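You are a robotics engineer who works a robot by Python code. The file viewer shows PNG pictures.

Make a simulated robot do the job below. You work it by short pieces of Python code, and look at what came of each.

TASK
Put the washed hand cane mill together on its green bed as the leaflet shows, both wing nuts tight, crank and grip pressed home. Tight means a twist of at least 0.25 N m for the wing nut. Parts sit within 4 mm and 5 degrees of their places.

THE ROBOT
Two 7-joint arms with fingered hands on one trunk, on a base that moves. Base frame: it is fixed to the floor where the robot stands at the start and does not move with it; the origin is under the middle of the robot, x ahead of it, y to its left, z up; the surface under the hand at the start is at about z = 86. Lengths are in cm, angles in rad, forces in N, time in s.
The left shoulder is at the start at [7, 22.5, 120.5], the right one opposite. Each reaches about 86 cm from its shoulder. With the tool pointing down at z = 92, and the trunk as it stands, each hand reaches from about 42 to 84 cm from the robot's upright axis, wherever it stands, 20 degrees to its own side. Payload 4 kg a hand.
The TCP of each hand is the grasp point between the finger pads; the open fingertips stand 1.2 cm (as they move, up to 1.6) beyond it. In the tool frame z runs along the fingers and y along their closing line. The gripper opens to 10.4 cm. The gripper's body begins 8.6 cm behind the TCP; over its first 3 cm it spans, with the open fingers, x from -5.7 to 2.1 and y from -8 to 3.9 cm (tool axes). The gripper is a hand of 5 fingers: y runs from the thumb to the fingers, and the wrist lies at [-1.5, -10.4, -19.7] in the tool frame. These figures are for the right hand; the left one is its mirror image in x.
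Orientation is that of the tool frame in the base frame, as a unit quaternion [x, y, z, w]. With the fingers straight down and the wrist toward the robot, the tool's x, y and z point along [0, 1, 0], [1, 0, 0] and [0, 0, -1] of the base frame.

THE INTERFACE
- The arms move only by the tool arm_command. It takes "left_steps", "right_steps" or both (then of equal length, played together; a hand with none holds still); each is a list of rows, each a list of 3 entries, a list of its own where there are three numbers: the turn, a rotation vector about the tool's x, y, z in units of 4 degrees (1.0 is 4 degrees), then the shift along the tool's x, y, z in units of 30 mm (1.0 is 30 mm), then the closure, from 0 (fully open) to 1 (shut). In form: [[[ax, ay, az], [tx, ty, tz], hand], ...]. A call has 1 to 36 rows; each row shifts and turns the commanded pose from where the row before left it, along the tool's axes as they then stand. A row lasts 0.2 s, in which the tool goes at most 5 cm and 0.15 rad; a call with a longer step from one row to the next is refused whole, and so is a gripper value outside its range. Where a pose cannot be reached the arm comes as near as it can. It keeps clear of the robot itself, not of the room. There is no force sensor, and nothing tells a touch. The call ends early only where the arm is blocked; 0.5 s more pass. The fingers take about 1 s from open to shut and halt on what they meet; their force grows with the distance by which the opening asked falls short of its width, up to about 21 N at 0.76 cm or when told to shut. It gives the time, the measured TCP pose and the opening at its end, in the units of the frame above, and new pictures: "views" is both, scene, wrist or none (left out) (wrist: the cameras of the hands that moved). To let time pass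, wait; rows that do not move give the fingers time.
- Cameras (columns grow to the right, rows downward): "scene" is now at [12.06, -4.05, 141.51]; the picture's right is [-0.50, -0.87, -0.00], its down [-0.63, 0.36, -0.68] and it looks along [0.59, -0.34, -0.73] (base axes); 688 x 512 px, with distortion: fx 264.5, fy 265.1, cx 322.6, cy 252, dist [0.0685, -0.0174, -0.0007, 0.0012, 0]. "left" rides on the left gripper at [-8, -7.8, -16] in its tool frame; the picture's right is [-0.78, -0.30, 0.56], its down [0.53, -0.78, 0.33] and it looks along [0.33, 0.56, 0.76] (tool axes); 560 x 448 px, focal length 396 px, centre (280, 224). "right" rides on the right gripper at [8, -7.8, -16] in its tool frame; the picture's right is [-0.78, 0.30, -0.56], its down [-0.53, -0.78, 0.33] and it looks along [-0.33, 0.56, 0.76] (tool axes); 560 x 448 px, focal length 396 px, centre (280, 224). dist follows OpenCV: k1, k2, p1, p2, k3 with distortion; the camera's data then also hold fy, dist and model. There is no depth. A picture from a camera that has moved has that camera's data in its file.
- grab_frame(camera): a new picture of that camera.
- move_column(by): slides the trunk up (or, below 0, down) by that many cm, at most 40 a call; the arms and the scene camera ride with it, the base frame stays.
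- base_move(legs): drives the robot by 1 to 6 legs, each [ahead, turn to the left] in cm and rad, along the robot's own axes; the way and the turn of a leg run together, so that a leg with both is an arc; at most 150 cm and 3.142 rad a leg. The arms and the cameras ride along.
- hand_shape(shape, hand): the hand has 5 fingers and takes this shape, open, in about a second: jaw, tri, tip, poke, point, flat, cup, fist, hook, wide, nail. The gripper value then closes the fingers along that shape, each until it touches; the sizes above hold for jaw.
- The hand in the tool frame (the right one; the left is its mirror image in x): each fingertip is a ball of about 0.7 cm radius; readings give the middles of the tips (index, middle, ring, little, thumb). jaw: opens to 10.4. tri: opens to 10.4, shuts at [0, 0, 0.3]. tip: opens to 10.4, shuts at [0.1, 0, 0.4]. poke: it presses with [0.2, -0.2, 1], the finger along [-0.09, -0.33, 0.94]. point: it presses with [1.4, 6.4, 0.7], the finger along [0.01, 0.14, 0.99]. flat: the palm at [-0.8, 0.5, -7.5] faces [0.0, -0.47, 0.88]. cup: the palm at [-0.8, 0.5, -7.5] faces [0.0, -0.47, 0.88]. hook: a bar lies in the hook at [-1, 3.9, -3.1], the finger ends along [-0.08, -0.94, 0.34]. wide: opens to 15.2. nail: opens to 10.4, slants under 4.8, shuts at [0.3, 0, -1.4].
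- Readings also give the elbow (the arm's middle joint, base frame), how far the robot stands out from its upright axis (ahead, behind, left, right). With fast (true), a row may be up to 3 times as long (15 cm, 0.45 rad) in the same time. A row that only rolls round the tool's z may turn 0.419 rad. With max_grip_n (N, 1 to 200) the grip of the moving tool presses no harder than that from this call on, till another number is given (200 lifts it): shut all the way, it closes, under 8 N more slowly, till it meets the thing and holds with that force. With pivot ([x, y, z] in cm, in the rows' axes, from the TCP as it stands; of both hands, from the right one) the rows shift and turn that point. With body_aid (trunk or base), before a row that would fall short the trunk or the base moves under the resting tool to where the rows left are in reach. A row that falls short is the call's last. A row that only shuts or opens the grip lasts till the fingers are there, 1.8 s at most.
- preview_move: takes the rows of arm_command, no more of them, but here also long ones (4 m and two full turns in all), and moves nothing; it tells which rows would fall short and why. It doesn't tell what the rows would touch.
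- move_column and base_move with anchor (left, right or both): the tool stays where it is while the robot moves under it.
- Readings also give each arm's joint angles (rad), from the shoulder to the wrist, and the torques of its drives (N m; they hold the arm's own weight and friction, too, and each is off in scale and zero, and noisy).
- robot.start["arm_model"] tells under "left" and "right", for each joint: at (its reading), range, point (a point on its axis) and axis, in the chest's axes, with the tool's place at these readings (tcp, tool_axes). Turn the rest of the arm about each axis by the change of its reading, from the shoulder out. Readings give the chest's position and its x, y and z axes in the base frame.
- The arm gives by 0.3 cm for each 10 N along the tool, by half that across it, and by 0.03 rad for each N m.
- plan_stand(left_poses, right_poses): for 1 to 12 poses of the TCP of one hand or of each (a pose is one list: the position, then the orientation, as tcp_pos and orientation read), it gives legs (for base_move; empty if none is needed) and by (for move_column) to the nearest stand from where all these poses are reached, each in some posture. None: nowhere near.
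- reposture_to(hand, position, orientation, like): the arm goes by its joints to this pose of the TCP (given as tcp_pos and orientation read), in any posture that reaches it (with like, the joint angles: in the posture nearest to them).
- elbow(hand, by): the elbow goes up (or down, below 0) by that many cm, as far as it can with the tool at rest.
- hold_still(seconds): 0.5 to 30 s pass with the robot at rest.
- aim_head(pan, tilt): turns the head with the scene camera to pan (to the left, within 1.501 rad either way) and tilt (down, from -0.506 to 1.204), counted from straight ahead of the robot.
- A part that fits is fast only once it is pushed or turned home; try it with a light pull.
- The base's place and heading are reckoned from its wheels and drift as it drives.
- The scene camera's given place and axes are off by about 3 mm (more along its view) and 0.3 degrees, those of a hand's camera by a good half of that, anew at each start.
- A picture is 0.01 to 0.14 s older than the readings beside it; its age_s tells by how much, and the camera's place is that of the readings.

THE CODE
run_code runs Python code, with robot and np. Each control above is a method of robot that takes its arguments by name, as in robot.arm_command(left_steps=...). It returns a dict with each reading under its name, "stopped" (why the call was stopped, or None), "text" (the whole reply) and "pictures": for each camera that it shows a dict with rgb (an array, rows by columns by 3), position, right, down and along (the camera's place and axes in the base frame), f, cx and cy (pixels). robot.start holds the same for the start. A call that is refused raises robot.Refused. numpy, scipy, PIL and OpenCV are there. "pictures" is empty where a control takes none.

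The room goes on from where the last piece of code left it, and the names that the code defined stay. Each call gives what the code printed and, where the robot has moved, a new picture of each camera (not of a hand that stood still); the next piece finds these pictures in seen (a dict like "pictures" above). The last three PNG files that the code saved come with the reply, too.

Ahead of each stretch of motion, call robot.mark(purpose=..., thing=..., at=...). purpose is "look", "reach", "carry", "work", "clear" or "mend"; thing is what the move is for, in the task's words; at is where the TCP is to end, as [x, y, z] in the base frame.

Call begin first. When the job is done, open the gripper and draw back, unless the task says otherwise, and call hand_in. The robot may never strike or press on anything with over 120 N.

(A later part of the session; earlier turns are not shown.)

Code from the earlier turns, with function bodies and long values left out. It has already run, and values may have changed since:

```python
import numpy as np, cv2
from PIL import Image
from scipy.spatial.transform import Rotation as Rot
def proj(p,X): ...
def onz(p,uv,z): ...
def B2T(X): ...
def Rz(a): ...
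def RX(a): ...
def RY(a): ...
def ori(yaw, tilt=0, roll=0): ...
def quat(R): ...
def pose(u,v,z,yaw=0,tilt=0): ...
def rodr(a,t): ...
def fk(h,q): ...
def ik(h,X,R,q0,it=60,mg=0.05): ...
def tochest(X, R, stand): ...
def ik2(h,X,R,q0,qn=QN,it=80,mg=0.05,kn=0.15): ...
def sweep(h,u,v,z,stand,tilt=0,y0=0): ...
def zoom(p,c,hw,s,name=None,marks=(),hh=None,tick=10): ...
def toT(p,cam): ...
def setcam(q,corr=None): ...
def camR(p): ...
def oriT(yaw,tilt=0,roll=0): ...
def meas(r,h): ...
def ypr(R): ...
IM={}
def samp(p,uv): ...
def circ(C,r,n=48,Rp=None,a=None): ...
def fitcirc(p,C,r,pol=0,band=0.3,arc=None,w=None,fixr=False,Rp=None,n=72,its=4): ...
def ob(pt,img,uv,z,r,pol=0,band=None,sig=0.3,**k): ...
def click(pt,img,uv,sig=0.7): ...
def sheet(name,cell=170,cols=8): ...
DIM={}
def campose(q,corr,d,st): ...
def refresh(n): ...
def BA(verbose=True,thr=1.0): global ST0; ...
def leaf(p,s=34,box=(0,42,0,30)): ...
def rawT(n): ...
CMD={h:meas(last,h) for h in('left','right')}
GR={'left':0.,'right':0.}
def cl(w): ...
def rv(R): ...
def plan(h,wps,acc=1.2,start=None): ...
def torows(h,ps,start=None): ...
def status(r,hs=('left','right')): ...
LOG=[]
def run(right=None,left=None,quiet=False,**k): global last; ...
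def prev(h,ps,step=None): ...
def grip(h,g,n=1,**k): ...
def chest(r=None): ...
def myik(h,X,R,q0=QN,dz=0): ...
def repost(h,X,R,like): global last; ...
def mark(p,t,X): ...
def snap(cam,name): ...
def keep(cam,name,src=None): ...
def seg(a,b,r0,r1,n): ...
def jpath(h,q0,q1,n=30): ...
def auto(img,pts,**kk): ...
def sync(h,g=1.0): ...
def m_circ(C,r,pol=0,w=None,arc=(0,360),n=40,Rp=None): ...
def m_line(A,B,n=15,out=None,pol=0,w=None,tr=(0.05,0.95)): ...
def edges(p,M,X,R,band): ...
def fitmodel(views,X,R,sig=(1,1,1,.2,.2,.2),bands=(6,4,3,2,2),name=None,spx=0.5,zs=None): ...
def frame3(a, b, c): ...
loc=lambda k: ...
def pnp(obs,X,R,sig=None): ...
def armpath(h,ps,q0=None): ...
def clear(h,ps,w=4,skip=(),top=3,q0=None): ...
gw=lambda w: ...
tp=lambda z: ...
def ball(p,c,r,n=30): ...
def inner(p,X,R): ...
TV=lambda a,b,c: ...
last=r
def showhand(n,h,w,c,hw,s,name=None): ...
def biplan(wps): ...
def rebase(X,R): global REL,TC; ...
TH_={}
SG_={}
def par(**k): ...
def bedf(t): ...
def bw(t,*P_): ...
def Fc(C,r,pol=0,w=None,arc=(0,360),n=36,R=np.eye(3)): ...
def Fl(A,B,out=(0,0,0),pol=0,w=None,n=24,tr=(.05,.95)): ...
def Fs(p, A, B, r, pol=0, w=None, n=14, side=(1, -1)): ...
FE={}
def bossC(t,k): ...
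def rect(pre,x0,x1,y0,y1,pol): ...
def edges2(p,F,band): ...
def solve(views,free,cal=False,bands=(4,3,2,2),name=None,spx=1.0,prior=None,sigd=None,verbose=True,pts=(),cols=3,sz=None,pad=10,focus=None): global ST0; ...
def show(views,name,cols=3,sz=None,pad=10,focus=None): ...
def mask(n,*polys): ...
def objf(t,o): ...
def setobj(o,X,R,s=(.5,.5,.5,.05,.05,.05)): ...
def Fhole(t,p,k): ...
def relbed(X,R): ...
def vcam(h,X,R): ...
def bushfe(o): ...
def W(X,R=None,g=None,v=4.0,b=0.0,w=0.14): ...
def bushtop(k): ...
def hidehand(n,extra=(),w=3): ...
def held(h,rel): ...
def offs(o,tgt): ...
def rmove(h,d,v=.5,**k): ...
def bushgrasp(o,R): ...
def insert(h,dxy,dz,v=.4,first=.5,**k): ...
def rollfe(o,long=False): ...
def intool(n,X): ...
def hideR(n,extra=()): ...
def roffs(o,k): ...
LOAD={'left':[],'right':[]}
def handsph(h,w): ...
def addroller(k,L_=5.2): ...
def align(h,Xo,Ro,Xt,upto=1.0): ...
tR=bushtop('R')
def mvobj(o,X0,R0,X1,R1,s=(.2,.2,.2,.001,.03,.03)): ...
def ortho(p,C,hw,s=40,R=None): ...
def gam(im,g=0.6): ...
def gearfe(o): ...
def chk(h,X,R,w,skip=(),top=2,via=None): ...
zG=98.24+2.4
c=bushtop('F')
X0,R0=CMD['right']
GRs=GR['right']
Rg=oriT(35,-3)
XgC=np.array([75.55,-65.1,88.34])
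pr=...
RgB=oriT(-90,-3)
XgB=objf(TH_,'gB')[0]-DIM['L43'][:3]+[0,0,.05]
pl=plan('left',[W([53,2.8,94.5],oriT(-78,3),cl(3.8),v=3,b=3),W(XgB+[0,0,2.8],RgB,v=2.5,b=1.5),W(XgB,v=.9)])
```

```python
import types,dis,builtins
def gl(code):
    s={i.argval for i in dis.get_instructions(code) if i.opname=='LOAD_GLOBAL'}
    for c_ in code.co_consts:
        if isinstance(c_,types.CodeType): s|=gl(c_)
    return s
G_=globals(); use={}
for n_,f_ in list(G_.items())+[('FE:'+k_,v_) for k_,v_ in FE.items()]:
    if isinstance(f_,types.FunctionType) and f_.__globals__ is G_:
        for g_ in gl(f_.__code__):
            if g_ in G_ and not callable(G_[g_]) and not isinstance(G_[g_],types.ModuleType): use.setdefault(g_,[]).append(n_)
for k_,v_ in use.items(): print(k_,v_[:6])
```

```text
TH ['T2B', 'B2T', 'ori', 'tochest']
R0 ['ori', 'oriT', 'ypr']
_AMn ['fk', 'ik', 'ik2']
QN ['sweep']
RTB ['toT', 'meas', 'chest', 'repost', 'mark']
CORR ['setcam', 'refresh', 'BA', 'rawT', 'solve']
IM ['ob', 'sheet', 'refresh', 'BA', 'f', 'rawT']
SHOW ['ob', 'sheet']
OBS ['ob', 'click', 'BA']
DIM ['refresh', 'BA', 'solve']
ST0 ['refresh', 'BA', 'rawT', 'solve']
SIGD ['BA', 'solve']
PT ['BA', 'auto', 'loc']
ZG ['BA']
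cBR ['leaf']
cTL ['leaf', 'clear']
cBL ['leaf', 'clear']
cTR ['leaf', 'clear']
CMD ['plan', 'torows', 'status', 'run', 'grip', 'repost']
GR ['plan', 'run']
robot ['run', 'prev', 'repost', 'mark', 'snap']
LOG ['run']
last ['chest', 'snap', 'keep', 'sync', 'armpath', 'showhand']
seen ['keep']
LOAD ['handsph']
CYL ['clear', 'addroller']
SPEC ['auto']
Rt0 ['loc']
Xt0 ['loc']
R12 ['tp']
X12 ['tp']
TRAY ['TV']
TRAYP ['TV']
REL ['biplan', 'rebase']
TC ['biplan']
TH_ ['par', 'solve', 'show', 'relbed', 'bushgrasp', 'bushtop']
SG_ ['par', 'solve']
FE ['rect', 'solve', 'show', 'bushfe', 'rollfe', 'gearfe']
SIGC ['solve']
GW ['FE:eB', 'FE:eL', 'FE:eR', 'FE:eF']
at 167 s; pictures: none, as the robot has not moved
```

```python
R0=np.array([[0,1.,0],[1,0,0],[0,0,-1]]); assert np.allclose(oriT(-50,25),CMD['left'][1],atol=1e-3)
Xa,Ra=CMD['right']
GR['right']=cl(3.4)
Rg=oriT(35,-3)
pr=plan('right',[W(Xa+[0,0,9],g=cl(3.4),v=2.5,b=2),W([71,-58,103],oriT(45,-3),cl(3.8),v=4.5,b=8),W(XgC+[0,0,3.3],Rg,v=3)])
print(len(pr),clear('right',pr,3.6,skip=('rollR',),top=6))
GR['right']=GRs
RgB=oriT(-90,-3)
pl=plan('left',[W(XgB+[.3,0,4],RgB,cl(3.8),v=3,b=2.5),W(XgB,v=.9)])
print(len(pl),clear('left',pl,3.8)); print([float(a[0][3].round(2)) for a in armpath('left',pl)])
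for p in pl: print(p[0].round(1),np.round(ypr(p[1])))
prev('left',pl); prev('right',pr)
```

```text
19 ([('shaftR', (1.1, 1, [1, 2, 0])), ('shaftB', (1.9, 0, [-1, 3, 0])), ('shaftF', (2.2, 0, [1, 3, 0])), ('grip', (3.0, 17, [1, 4, -2])), ('rodR', (3.2, 0, [0, -3, -2])), ('rollB', (4.3, 0, [-1, 2, 0]))], 'IK ok', [0.98, 1.37, -1.12, 1.32, 1.84, -0.92, -0.65], 'elbow', [38.0, -73.0, 117.0])
13 ([('rodL', (7.5, 7, [4, 2, -8])), ('rollF', (11.2, 7, [1, 4, -3])), ('leaflet', (12.5, 12, [4, 2, -4]))], 'IK ok', [1.08, 1.09, -1.38, 2.04, 1.73, -1.06, -0.94], 'elbow', [28.0, 32.0, 113.0])
[2.19, 2.17, 2.14, 2.12, 2.1, 2.09, 2.07, 2.06, 2.06, 2.06, 2.05, 2.05, 2.04]
[54.7  3.  97.7] [-52.  24.   1.]
[54.1  2.9 97.1] [-57.  20.   1.]
[53.4  2.9 96.2] [-63.  16.   2.]
[52.6  2.8 95.3] [-69.  12.   3.]
[51.8  2.7 94.4] [-75.   7.   2.]
[51.   2.7 93.6] [-81.   3.   2.]
[50.5  2.6 92.8] [-87.  -1.   1.]
[50.2  2.6 92.3] [-90.  -3.   0.]
[49.9  2.6 91.6] [-90.  -3.   0.]
[49.7  2.6 90.7] [-90.  -3.   0.]
[49.6  2.6 89.9] [-90.  -3.   0.]
[49.6  2.6 89.1] [-90.  -3.   0.]
[49.5  2.6 88.3] [-90.  -3.   0.]
left 13 rows: ['every row is in reach']
right 19 rows: ['every row is in reach']
at 167 s; pictures: scene
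```

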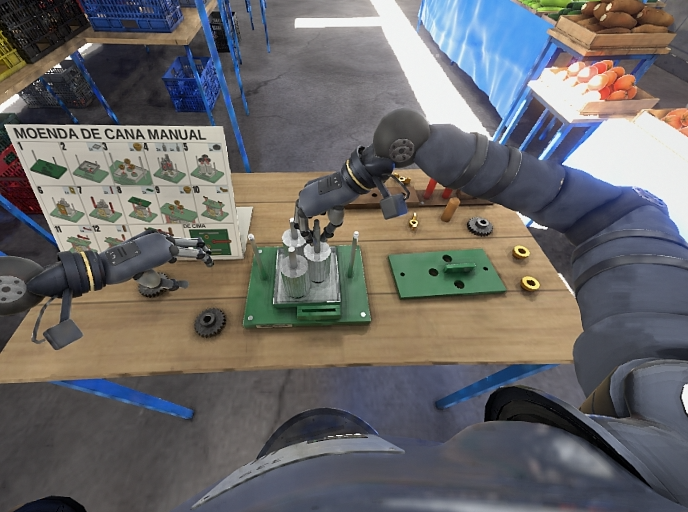

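```python
mark('clear','drive roller',Xa+[0,0,9])
grip('right',cl(3.4),quiet=True)
mark('reach','gear',XgB)
run(right=pr,left=[(CMD['left'][0],CMD['left'][1],GR['left'])]*0+pl)
s=snap('scene','S44'); r=snap('right','R44'); l=snap('left','L44')
zoom(s,proj(s,tR+[0,0,8]),60,7,'a.png');
```

```text
right X [ 75.54 -64.97  91.64] ypr [35.17 -3.14  0.38] err [-0.01  0.13  0.  ] [0.23 0.33 0.15] w 3.81 q [ 1.01  1.36 -1.15  1.31  1.85 -0.93 -0.65]
left X [49.51  2.58 88.53] ypr [-90.07  -2.9   -0.15] err [0.   0.02 0.24] [-0.1   0.15 -0.06] w 3.82 q [ 1.06  1.09 -1.35  2.04  1.74 -1.08 -0.95]
t 174.0 chest [ 14.41 -21.64 120.54] stopped None
at 174 s; pictures: scene, right, left, a.png
```

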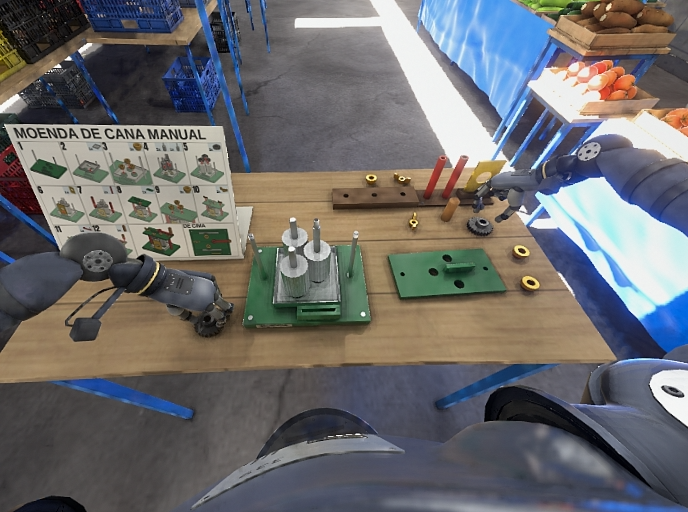

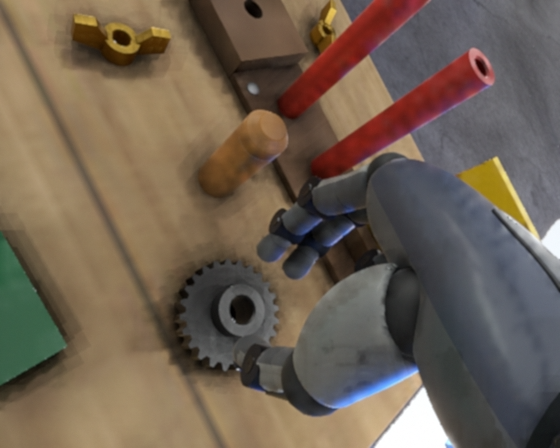

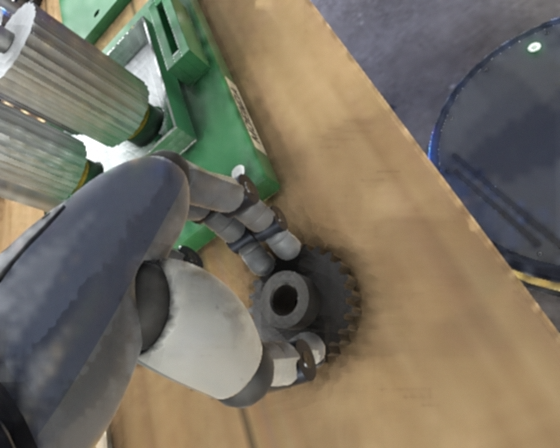

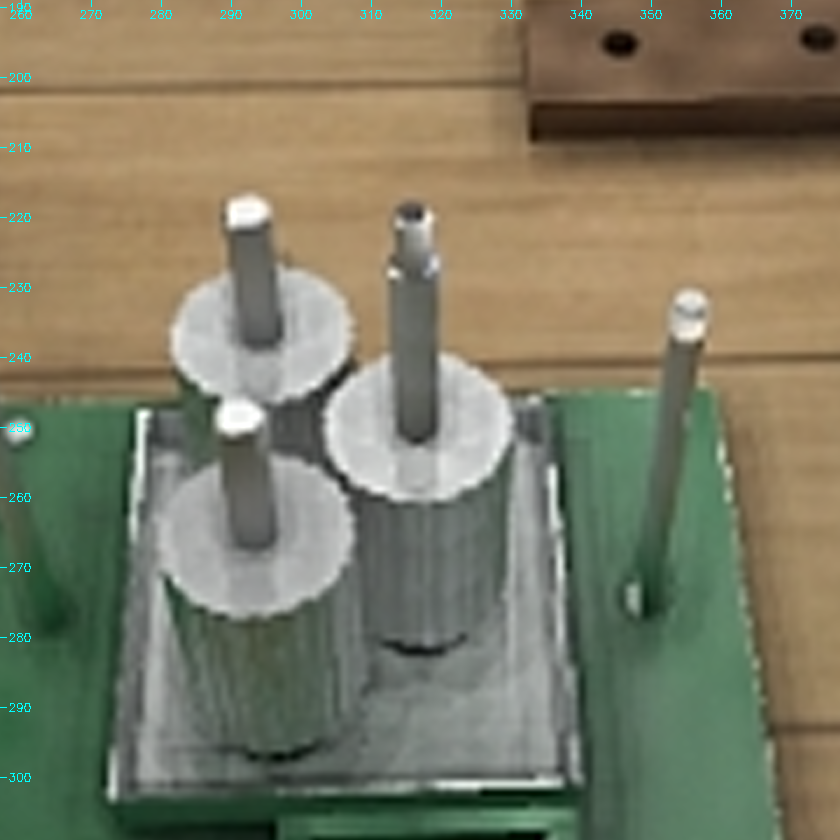

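```python
setobj('gC',XgC,np.eye(3),(.6,.6,.03,.001,.001,.001))
X_=onz(IM['R44'],(241,309),88.34); TH_['gCx'],TH_['gCy']=X_[:2]
solve({'R44':['gCo','gCi']},['gCx','gCy','gCz'],name='a.png',pad=40)
solve({'L44':['gBo','gBi','sFL','r3s','r3l']},['gBx','gBy','gBz'],name='b.png',focus=['gBo'],pad=50)
print(intool('L44',objf(TH_,'gB')[0]), intool('R44',objf(TH_,'gC')[0]))
print(last['left_fingertips'],last['left_joint torques'])
```

```text
gCx=75.507(0.087) gCy=-65.282(0.081) gCz=88.339(0.029)
   R44 d [ 0. -0. -0.] [-0. -0.  0.] mad 0.15 gCo:36/36 gCi:10/24
gBx=49.556(0.047) gBy=2.506(0.049) gBz=88.359(0.078)
   L44 d [-0.11  0.01 -0.01] [-0.   0.1 -0. ] mad 0.23 gBo:31/36 gBi:11/24 sFL:14/20 r3s:31/32 r3l:17/20
[-0.07  0.06  0.25] [-0.25 -0.03  3.31]
[[-0.88, 2.57, 0.41], [0.97, 2.61, 0.4], [2.46, -0.78, -5.56], [3.58, -0.84, -6.16], [-0.01, -2.72, 0.28]] [6.68, 3.12, 7.4, 3.0, 0.19, 0.3, 0.0]
at 174 s; pictures: a.png, b.png
```

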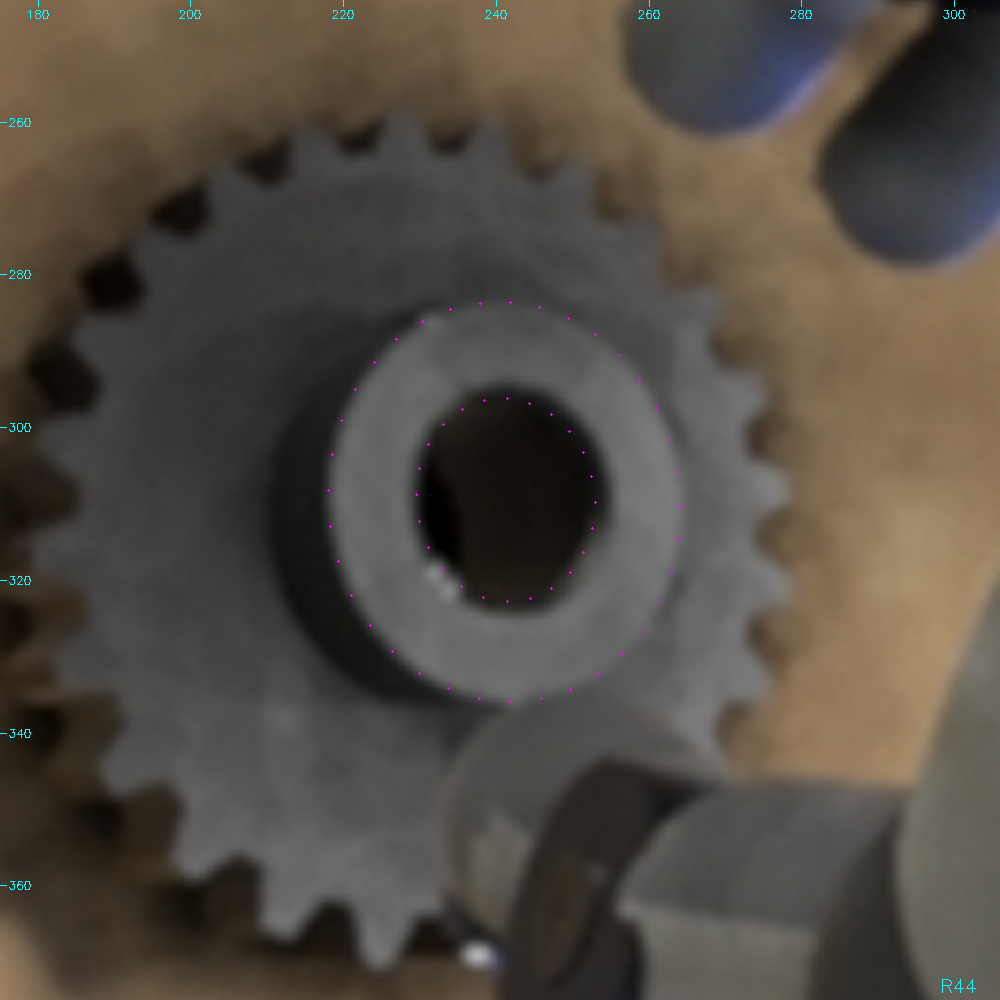

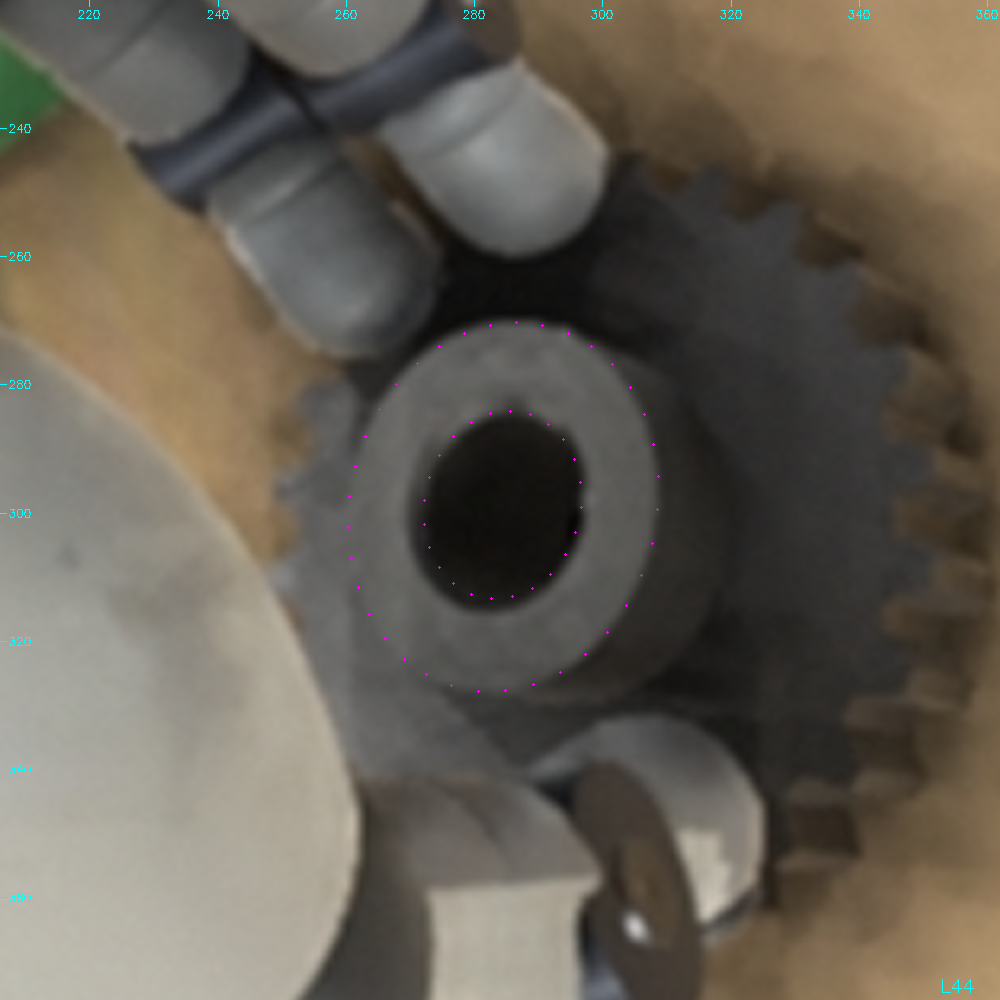

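```python
Xr,Rr_=CMD['right']; d=objf(TH_,'gC')[0]+[0,0,.12]-meas(last,'right')[0]+0.05*Rr_[:,1]
pr=plan('right',[W(Xr+d*[1,1,.4],v=1,b=.5),W(Xr+d,v=.8)])
Xl,Rl_=CMD['left']
pl=[(Xl+[0,0,.12],Rl_,g) for g in np.linspace(GR['left'],1,4)[1:]]
mark('reach','gear',Xr+d)
run(right=pr,left=pl,max_grip_n=12)
grip('right',1.0,max_grip_n=12)
print(last['left_fingertips'],last['right_fingertips'],last['left_grip_width'])
```

```text
right X [ 75.56 -65.25  88.58] ypr [35.08 -3.14  0.38] err [0.   0.13 0.12] [0.23 0.33 0.06] w 3.86 q [ 0.95  1.34 -1.16  1.27  1.88 -0.86 -0.7 ]
left X [49.53  2.61 88.58] ypr [-90.07  -2.9   -0.15] err [0.02 0.05 0.17] [-0.1   0.15 -0.06] w 2.26 q [ 1.06  1.09 -1.34  2.04  1.73 -1.08 -0.94]
t 175.9 chest [ 14.42 -21.59 120.54] stopped None
right X [ 75.7  -65.38  88.47] ypr [35.08 -3.14  0.38] err [ 0.15 -0.    0.01] [0.23 0.33 0.06] w 2.31 q [ 0.95  1.34 -1.16  1.27  1.88 -0.86 -0.71]
t 177.4 chest [ 14.43 -21.6  120.54] stopped None
[[-0.85, 1.75, 0.26], [0.95, 1.81, 0.42], [2.51, -0.47, -6.51], [3.71, -0.47, -7.13], [0.02, -1.84, 0.28]] [[0.95, 1.72, 0.41], [-0.83, 1.62, 0.29], [-2.51, -0.64, -5.97], [-3.6, -0.79, -6.67], [0.04, -1.89, 0.16]] 2.26
at 177 s; pictures: scene, right, left
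```

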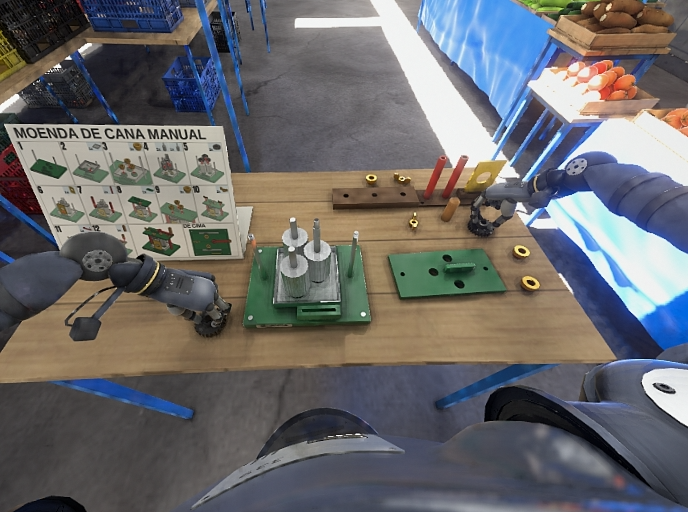

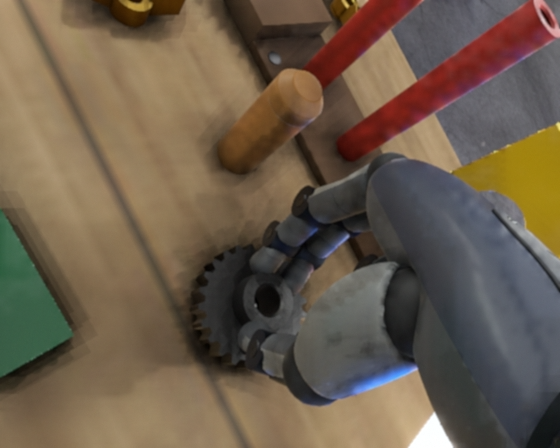

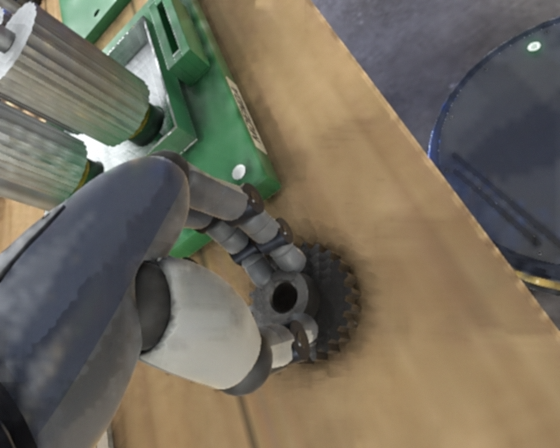

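```python
keep('right','R45'); keep('left','L45')
mark('carry','gear',[tR[0],tR[1],zG])
run(right=plan('right',[W(CMD['right'][0]+[0,0,2],v=.8)]),left=plan('left',[W(CMD['left'][0]+[0,0,2],v=.8)]))
r=snap('right','R46'); l=snap('left','L46')
Image.fromarray(np.hstack([gam(zoom(r,(262,300),85,4)),gam(zoom(l,(295,300),85,4))])).save('a.png')
def polar(p,C,R=np.eye(3),r0=2.3,r1=3.5,n=1440,m=100):
    a=np.linspace(0,2*np.pi,n,endpoint=False)[None,:]; rr=np.linspace(r1,r0,m)[:,None]
    D=np.stack([rr*np.cos(a),rr*np.sin(a),0*a*rr],-1)@R.T; uv=proj(p,C+D).astype(np.float32); return cv2.remap(p['rgb'],uv[...,0],uv[...,1],cv2.INTER_CUBIC)
Image.fromarray(gam(np.vstack([polar(IM['R44'],objf(TH_,'gC')[0]-[0,0,1.17],m=120),polar(IM['L43'],objf(TH_,'gB')[0]-[0,0,1.17],m=120),polar(IM['L44'],objf(TH_,'gB')[0]-[0,0,1.17],m=120)]))).save('b.png')
```

```text
right X [ 75.61 -65.36  90.37] ypr [35.01 -3.14  0.38] err [ 0.05  0.02 -0.09] [ 0.23  0.33 -0.01] w 2.28 q [ 0.98  1.35 -1.14  1.29  1.86 -0.91 -0.68]
left X [49.44  2.65 90.5 ] ypr [-89.93  -2.87  -0.26] err [-0.07  0.09  0.09] [-0.13  0.26  0.08] w 2.18 q [ 1.09  1.1  -1.32  2.06  1.76 -1.11 -0.92]
t 179.0 chest [ 14.62 -21.67 120.54] stopped None
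at 179 s; pictures: scene, right, left, a.png, b.png
```

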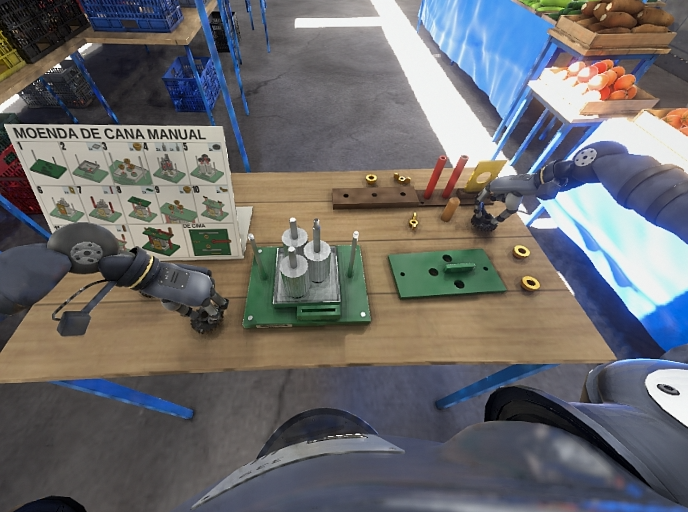

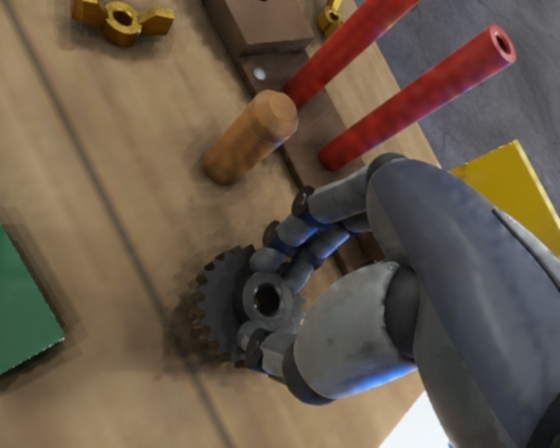

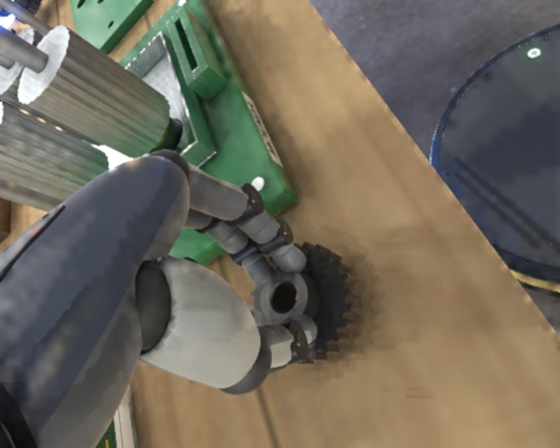

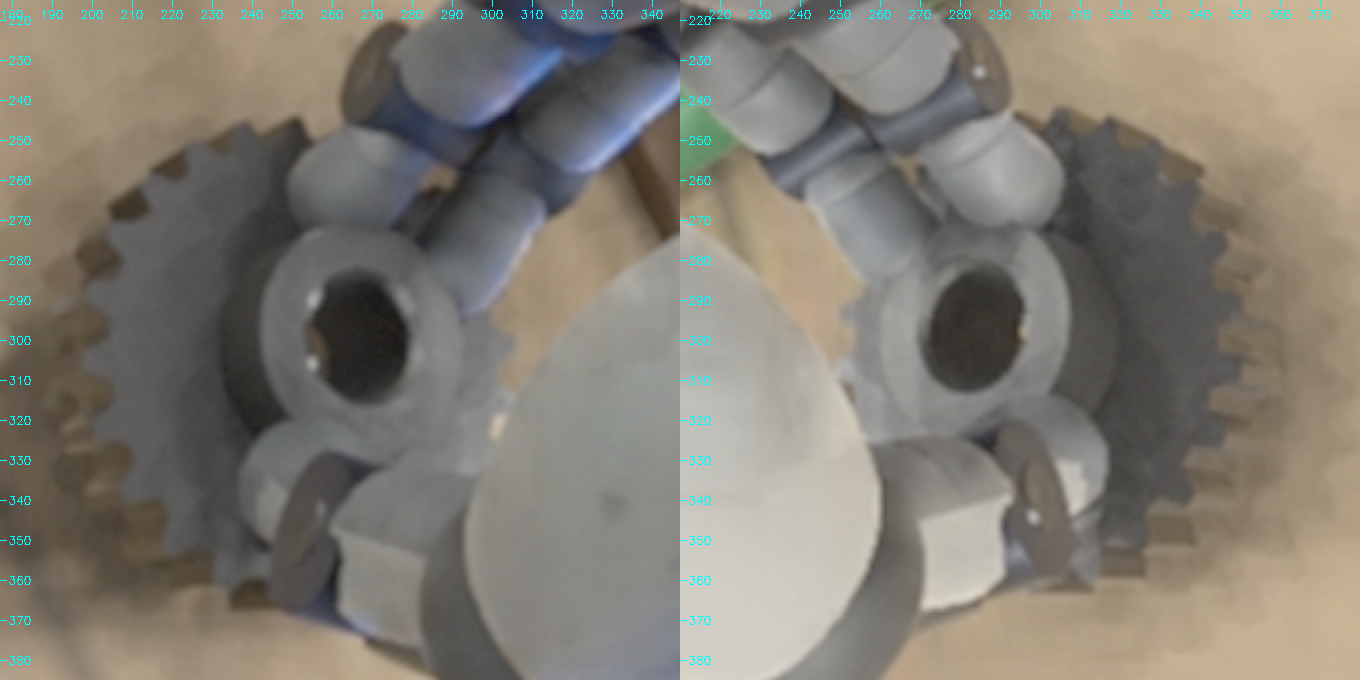

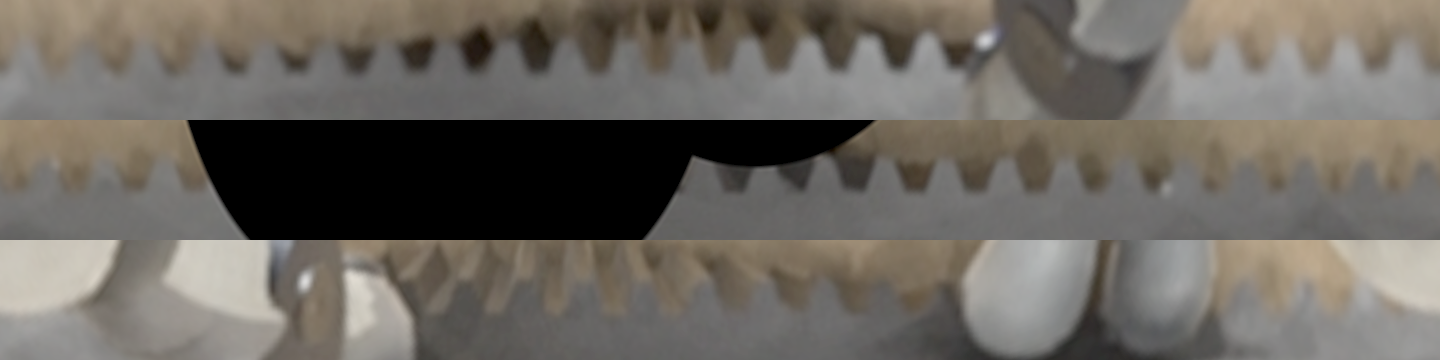

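```python
TH_['Gr']=3.13; TH_['Gq']=2.79
def teethfe(o):
    def f(t,p,z):
        X,R=objf(t,o); a=np.radians(np.arange(24)*15.); P=lambda r,da:np.stack([r*np.cos(a+np.radians(da)),r*np.sin(a+np.radians(da)),0*a+z],-1)
        pts=[];tg=[]
        for A,B in((P(t['Gq'],-4.6),P(t['Gr'],-1.8)),(P(t['Gr'],-1.8),P(t['Gr'],1.8)),(P(t['Gr'],1.8),P(t['Gq'],4.6)),(P(t['Gq'],4.6),P(t['Gq'],10.4))):
            pts.append((A+B)/2); tg.append((B-A)/np.linalg.norm(B-A,axis=1)[:,None])
        pts=np.vstack(pts); tg=np.vstack(tg); out=np.cross(tg,[0,0,1.])
        return X+pts@R.T,tg@R.T,out@R.T,0,None
    FE[o+'t']=lambda t,p:f(t,p,t['Gt']-t['GH'])
for o in('gA','gB','gC'): teethfe(o)
TH_['gCa']=np.radians(6.2); TH_['gBa']=np.radians(11.2); SG_['gCa']=SG_['gBa']=.05
solve({'R44':['gCo','gCt'],'L43':['gBo','gBt','gBl','sFL','sBL','r3t','r1t'],'L44':['gBo','gBt','sFL','r3s']},['gCx','gCy','gCa','gBx','gBy','gBa','Gr','Gq','Gt'],bands=(2,2,1.5),name='a.png',focus=['gCo'] if 0 else None,pad=10)
PB0=objf(TH_,'gB'); PC0=objf(TH_,'gC')
```

```text
gCx=75.522(0.083) gCy=-65.296(0.081) gCa=0.116(0.004) gBx=49.574(0.019) gBy=2.503(0.019) gBa=0.192(0.003) Gr=3.117(0.011) Gq=2.785(0.009) Gt=1.112(0.018)
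   R44 d [ 0.01 -0.   -0.01] [-0.01 -0.01 -0.  ] mad 0.20 gCo:36/36 gCt:81/96
   L43 d [ 0.06 -0.05  0.1 ] [-0.02  0.01  0.  ] mad 0.21 gBo:36/36 gBt:58/96 gBl:10/20 sFL:20/20 sBL:20/20 r3t:40/48 r1t:45/48
   L44 d [-0.11  0.02 -0.01] [-0.    0.1  -0.02] mad 0.17 gBo:32/36 gBt:50/96 sFL:14/20 r3s:31/32
at 179 s; pictures: a.png
```

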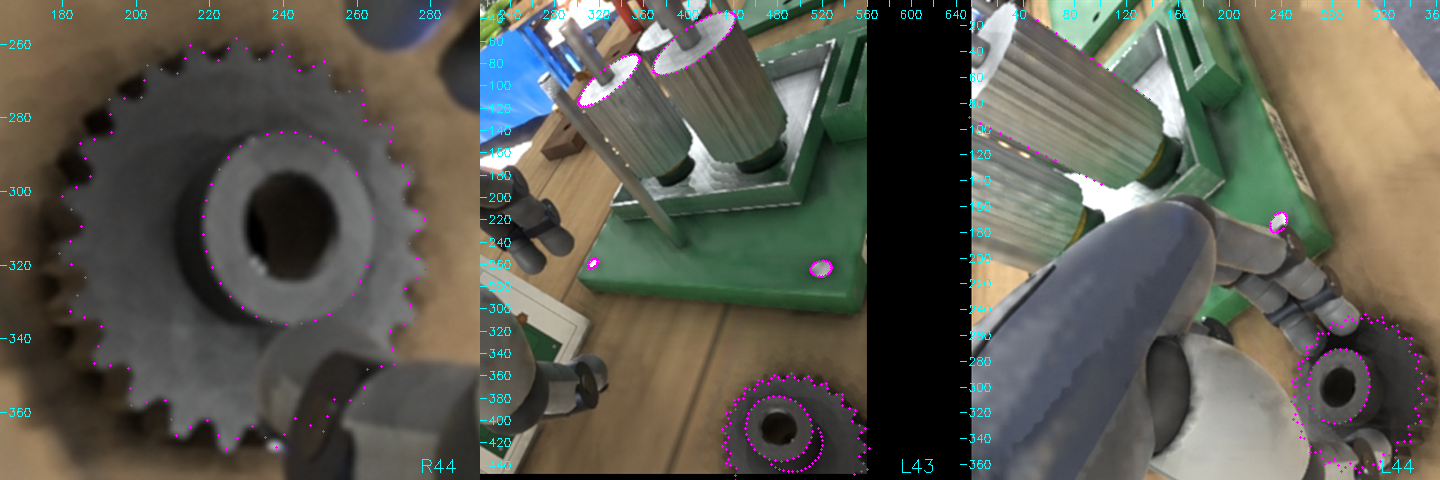

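```python
def hideG(n,extra=()):
    P=np.array([(246,262),(260,243),(262,225),(300,185),(385,150),(560,255),(560,448),(435,448),(410,375),(320,410),(245,372),(243,352),(234,333),(248,317),(275,325),(292,333),(297,303),(310,290),(293,296),(282,277),(275,273),(252,274)])
    if IM[n]['cam']=='left': P=P.copy(); P[:,0]=552-P[:,0]; P[:,1]-=2; P[P[:,0]<0,0]=0
    mask(n,P,*extra)
def tf(X,R,Xa,Ra,Xb,Rb): dR=Rb@Ra.T; return Xb+dR@(X-Xa),dR@R
hideG('R46'); hideG('L46')
setobj('gC',*tf(*PC0,*IM['R45']['tool'],*IM['R46']['tool']),s=(.2,.2,.15,.05,.04,.04))
setobj('gB',*tf(*PB0,*IM['L45']['tool'],*IM['L46']['tool']),s=(.2,.2,.15,.05,.04,.04))
solve({'R46':['gCo','gCi','gCt','gCl'],'L46':['gBo','gBi','gBt','gBl']},[o+k for o in('gC','gB') for k in 'xyzabc'],bands=(4,3,2,1.5),name='a.png',pad=10,sigd=np.ones(6)*1e-4)
HELD={}
for h,o,n in(('right','gC','R46'),('left','gB','L46')):
    Xo,Ro=objf(TH_,o); Xt,Rt=IM[n]['tool']; HELD[h]=(Rt.T@(Xo-Xt),Rt.T@Ro); print(h,HELD[h][0],np.degrees([TH_[o+k] for k in 'abc']))
```

```text
gCx=75.461(0.034) gCy=-65.412(0.016) gCz=90.172(0.067) gCa=0.076(0.009) gCb=0.013(0.015) gCc=-0.024(0.015) gBx=49.448(0.028) gBy=2.362(0.026) gBz=90.217(0.064) gBa=0.173(0.008) gBb=0.023(0.012) gBc=0.015(0.014)
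   R46 d [-0. -0. -0.] [-0.  0. -0.] mad 0.24 gCo:14/36 gCi:15/24 gCt:38/96 gCl:12/20
   L46 d [-0.  0. -0.] [ 0.  0. -0.] mad 0.17 gBo:15/36 gBi:10/24 gBt:43/96 gBl:9/20
right [ 0.04 -0.14  0.21] [ 4.36  0.75 -1.36]
left [0.01 0.3  0.27] [9.94 1.34 0.85]
at 179 s; pictures: a.png
```

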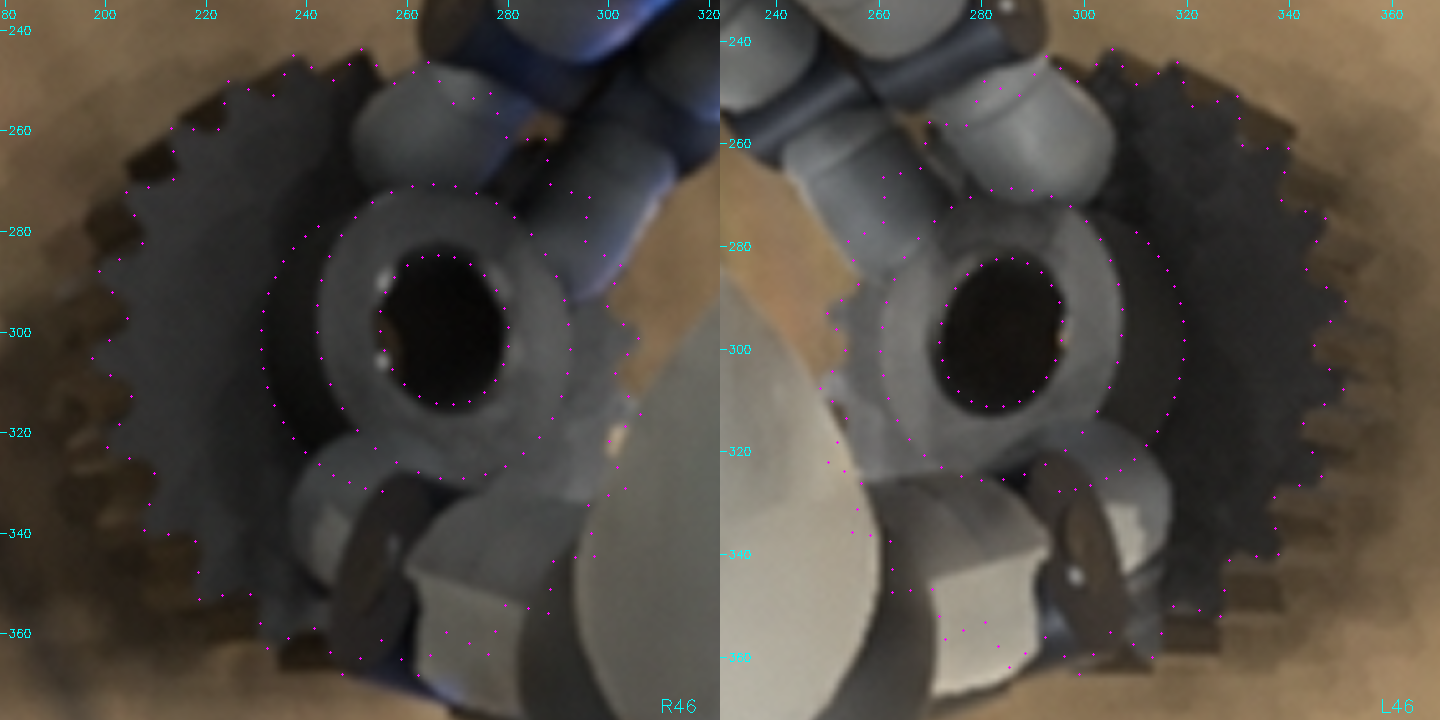

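```python
def handfor(h,Xo,yaw):
    """hand pose with the held thing upright at Xo"""
    rl,Rr=HELD[h]; R=oriT(yaw,0); z=(R@Rr)[:,2]; ax=np.cross(z,[0,0,1.]); ax*=np.arcsin(np.linalg.norm(ax))/max(np.linalg.norm(ax),1e-9); R=Rot.from_rotvec(ax).as_matrix()@R
    return np.array(Xo,float)-R@rl,R
def heldpose(h,P=None): X,R=P or meas(last,h); return X+R@HELD[h][0],R@HELD[h][1]
Xr2,Rr2=objf(TH_,'r2'); topR=tR+[0,0,TH_['Rh']+8.85]
XL,RL_=handfor('left',topR+[0,0,2.4+.7],-90); print(XL,ypr(RL_))
disc=lambda z,r=2.3,rr=.85:[(r*np.cos(a),r*np.sin(a),z,rr) for a in np.linspace(0,2*np.pi,12,endpoint=False)]+[(0,0,z,.6)]
LOAD['left']=disc(2.05); LOAD['right']=disc(2.0)
pl=plan('left',[W([50.5,0.5,103],v=4,b=6),W([57.5,-16,112],RL_,v=4,b=3),W(XL,v=1.5)],acc=.9)
print(len(pl),clear('left',pl,2.3,top=4))
for Xw,yw in(((68,-38,110),90),((68,-39,108),85),((70,-38,108),95),((70,-39,106),90)):
    X_,R_=handfor('right',Xw,yw); print(Xw,yw,proj(vcam('right',X_,R_),np.array([topR,topR+[0,0,3],bushtop('F')+[0,0,13],tR+[0,0,8]])).round().tolist())
XR,RR_=handfor('right',(70,-39,108),90)
pr=plan('right',[W([74,-63,99],v=3,b=4),W(XR,RR_,v=4)],acc=.9); print(len(pr),clear('right',pr,2.3,top=4))
```

```text
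[ 59.45 -20.35 110.47] [-89.98  -2.26   1.2 ]
15 ([('shaftR', (0.7, 14, [0, 0, 2])), ('rodL', (2.7, 7, [2, 0, 2])), ('shaftF', (3.5, 8, [0, 2, 2])), ('shaftB', (4.9, 14, [1, -2, 2]))], 'IK ok', [1.57, 0.33, -1.26, 1.68, 1.81, -1.31, -0.39], 'elbow', [48.0, 16.0, 121.0])
(68, -38, 110) 90 [[234.0, 35.0], [255.0, 3.0], [197.0, 5.0], [190.0, 104.0]]
(68, -39, 108) 85 [[229.0, -4.0], [250.0, -43.0], [184.0, -32.0], [183.0, 78.0]]
(70, -38, 108) 95 [[246.0, 3.0], [269.0, -34.0], [213.0, -21.0], [198.0, 81.0]]
(70, -39, 106) 90 [[242.0, -40.0], [266.0, -85.0], [200.0, -62.0], [192.0, 53.0]]
13 ([('grip', (3.2, 0, [1, 4, -3])), ('feed3', (6.0, 0, [-4, 2, -8])), ('feed4', (6.0, 0, [-4, 2, -8])), ('feed5', (6.0, 0, [-4, 2, -8]))], 'IK ok', [1.35, 1.0, -1.01, 1.59, 1.92, -1.53, -0.78], 'elbow', [49.0, -66.0, 117.0])
at 179 s; pictures: none, as the robot has not moved
```

```python
XR,RR_=handfor('right',(66.5,-37,112),90); print(proj(vcam('right',XR,RR_),np.array([topR,topR+[0,0,3],bushtop('F')+[0,0,13],tR+[0,0,8]])).round().tolist())
pr=plan('right',[W([74,-63,99],v=3,b=4),W(XR,RR_,v=4)],acc=.9); print(len(pr),clear('right',pr,2.3,top=2))
prev('right',pr); prev('left',pl)
mark('carry','gear',[tR[0],tR[1],zG+.25])
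run(right=pr,left=pl)
s=snap('scene','S47'); r=snap('right','R47'); l=snap('left','L47')
zoom(s,proj(s,topR),60,7,'a.png');
```

```text
[[234.0, 75.0], [253.0, 48.0], [199.0, 41.0], [192.0, 133.0]]
14 ([('grip', (3.2, 0, [1, 4, -3])), ('feed3', (6.0, 0, [-4, 2, -8]))], 'IK ok', [1.4, 1.01, -0.98, 1.72, 1.95, -1.56, -0.63], 'elbow', [48.0, -66.0, 118.0])
right 14 rows: ['every row is in reach']
left 15 rows: ['every row is in reach']
right X [ 66.58 -36.74 112.23] ypr [90.21 -1.68  1.28] err [0.04 0.11 0.03] [0.12 0.11 0.18] w 2.29 q [ 1.4   1.   -0.98  1.71  1.95 -1.56 -0.63]
left X [ 59.39 -20.3  110.66] ypr [-90.03  -2.4    1.36] err [-0.06  0.05  0.19] [ 0.14 -0.16 -0.06] w 2.2 q [ 1.58  0.34 -1.27  1.68  1.82 -1.3  -0.39]
t 182.9 chest [ 14.67 -21.71 120.68] stopped None
at 183 s; pictures: scene, right, left, a.png
```

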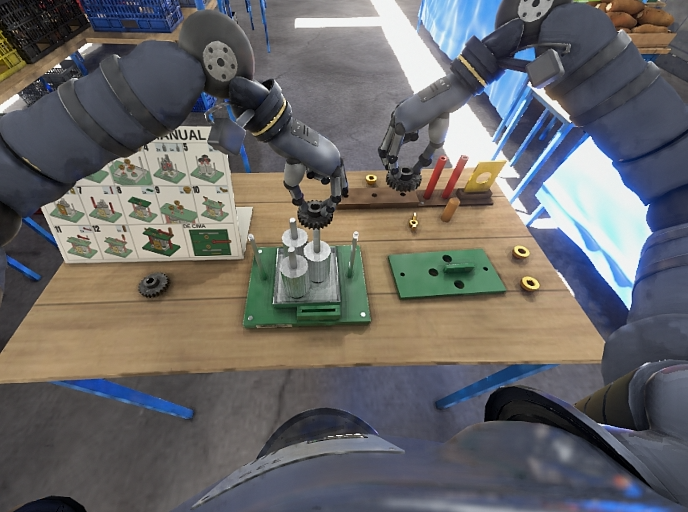

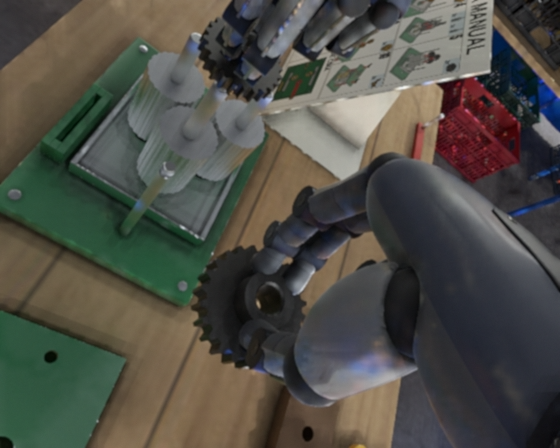

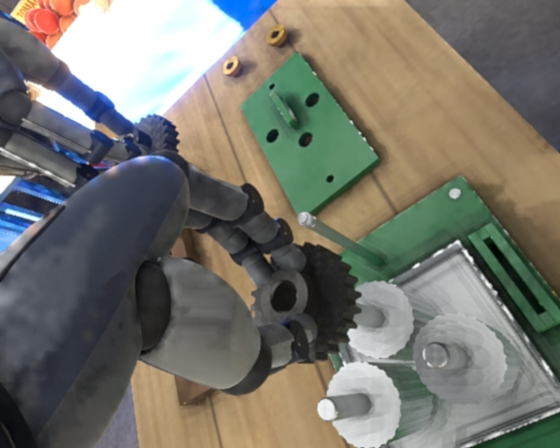

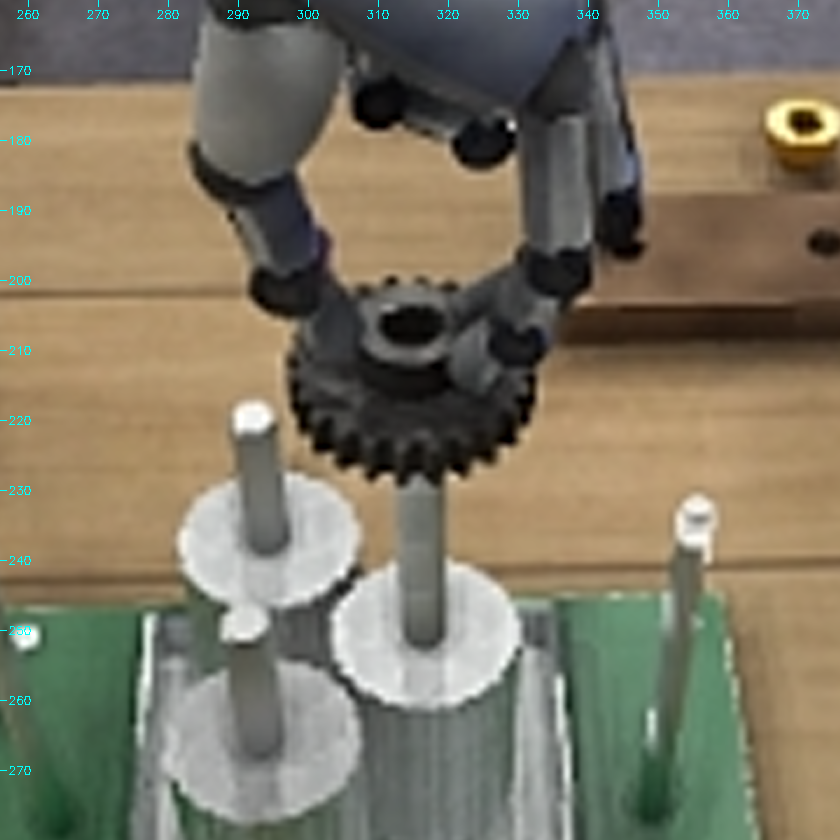

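```python
hideG('L47'); hideG('R47')
setobj('gB',*heldpose('left'),s=(.2,.2,.15,.03,.03,.03))
setobj('r2',tR+[0,0,TH_['Rh']],np.eye(3),s=(.05,.05,.05,.001,.008,.008))
mask('S47',[(280,160),(305,160),(309,210),(303,212),(290,205)],[(320,200),(330,170),(350,170),(336,215),(322,217)])
V={'L47':['gBo','gBi','gBt','gBl','r1t','r1e','r3t','r3e','r2t','sFR','eR','rodR'],'S47':['gBo','gBi','gBt','r2t','r2h','r1t','r3t','r1e','r3e','sFL','sFR','sBL','eL','eR'],'R47':['gBt','r2t','r2h','r3t','r1t','sFL','sFR','sBR','eR','rodR']}
solve(V,['gB'+k for k in 'xyzabc']+['r2'+k for k in 'xybc'],bands=(3,2,2,1.5),name='a.png',pad=15,focus=['gBt','r2t'])
def goffs(o,tgt):
    X,R=objf(TH_,o); print(o,'top',X-tgt,'bottom',X-R[:,2]*2.4-tgt,'yaw,tilt',np.degrees([TH_[o+k] for k in 'abc']))
Xr2,Rr2=objf(TH_,'r2'); topR2=Xr2+Rr2[:,2]*8.85; print(topR2-topR); goffs('gB',topR2)
```

```text
gBx=59.472(0.019) gBy=-20.557(0.021) gBz=110.412(0.024) gBa=0.183(0.006) gBb=0.010(0.007) gBc=-0.008(0.008) r2x=59.462(0.016) r2y=-20.614(0.016) r2b=-0.000(0.006) r2c=0.000(0.006)
   L47 d [-0.08 -0.01  0.04] [-0.02  0.22  0.03] mad 0.39 gBo:7/36 gBi:6/24 gBt:6/96 gBl:0/20 r1t:24/48 r1e:7/16 r3t:25/48 r3e:6/16 r2t:33/48 sFR:20/20 eR:21/30 rodR:28/28
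   S47 d [ 0.02 -0.   -0.04] [-0.   -0.   -0.03] mad 0.20 gBo:10/36 gBi:24/24 gBt:34/96 r2t:46/48 r2h:24/24 r1t:44/48 r3t:41/48 r1e:16/16 r3e:14/16 sFL:20/20 sFR:20/20 sBL:20/20 eL:29/30 eR:26/30
   R47 d [-0.07 -0.03  0.02] [-0.01  0.05  0.14] mad 0.35 gBt:59/96 r2t:30/48 r2h:14/24 r3t:42/48 r1t:40/48 sFL:14/20 sFR:20/20 sBR:20/20 eR:10/30 rodR:22/28
[-0.    0.03 -0.  ]
gB top [0.01 0.06 3.32] bottom [-0.01  0.03  0.92] yaw,tilt [10.49  0.6  -0.44]
at 183 s; pictures: a.png
```

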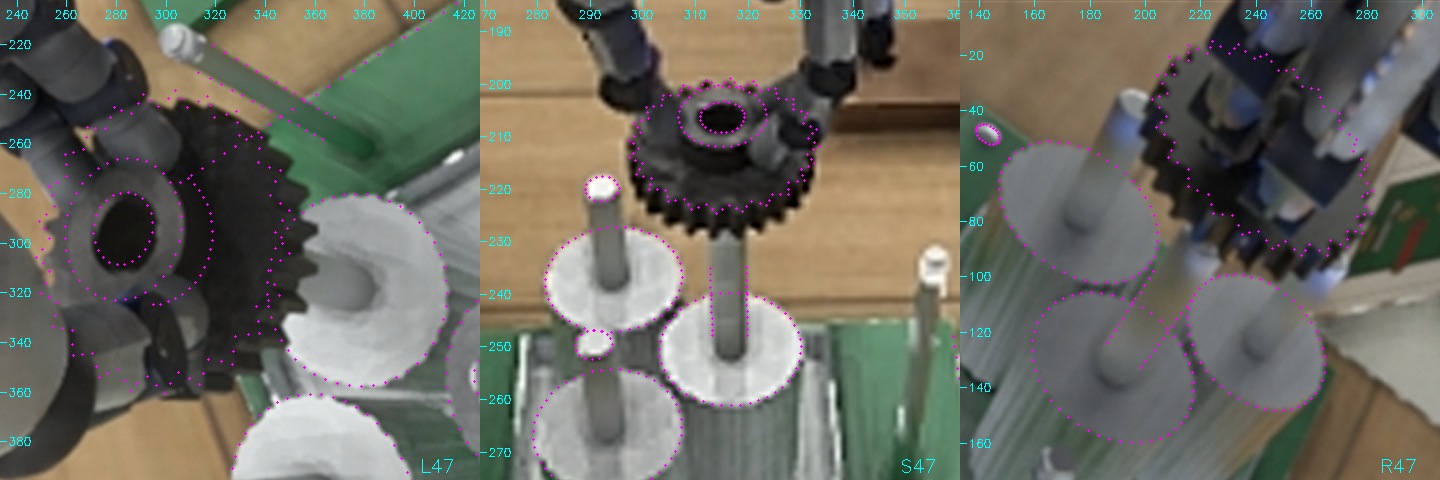

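```python
Xa,Ra=CMD['left']; m0=meas(last,'left')[0]
run(left=plan('left',[W(Xa+[0,-.06,-.8],v=.8),W(Xa+[0,-.06,-4.0],v=.7)]))
print(meas(last,'left')[0]-m0,last['left_joint torques'],LOG[-2]['left_joint torques'])
s=snap('scene','S48'); zoom(s,proj(s,topR),60,7,'a.png');
```

```text
left X [ 59.45 -20.44 106.58] ypr [-90.15  -2.4    1.36] err [ 0.   -0.02  0.11] [ 0.14 -0.15 -0.18] w 2.2 q [ 1.52  0.35 -1.32  1.72  1.77 -1.24 -0.41]
t 184.4 chest [ 14.68 -21.7  120.7 ] stopped None
[ 0.06 -0.14 -4.08] [12.18, 0.17, 11.53, 1.64, 0.28, 1.3, 0.05] [11.91, -0.14, 11.52, 0.06, 0.25, 1.14, 0.04]
at 184 s; pictures: scene, left, a.png
```

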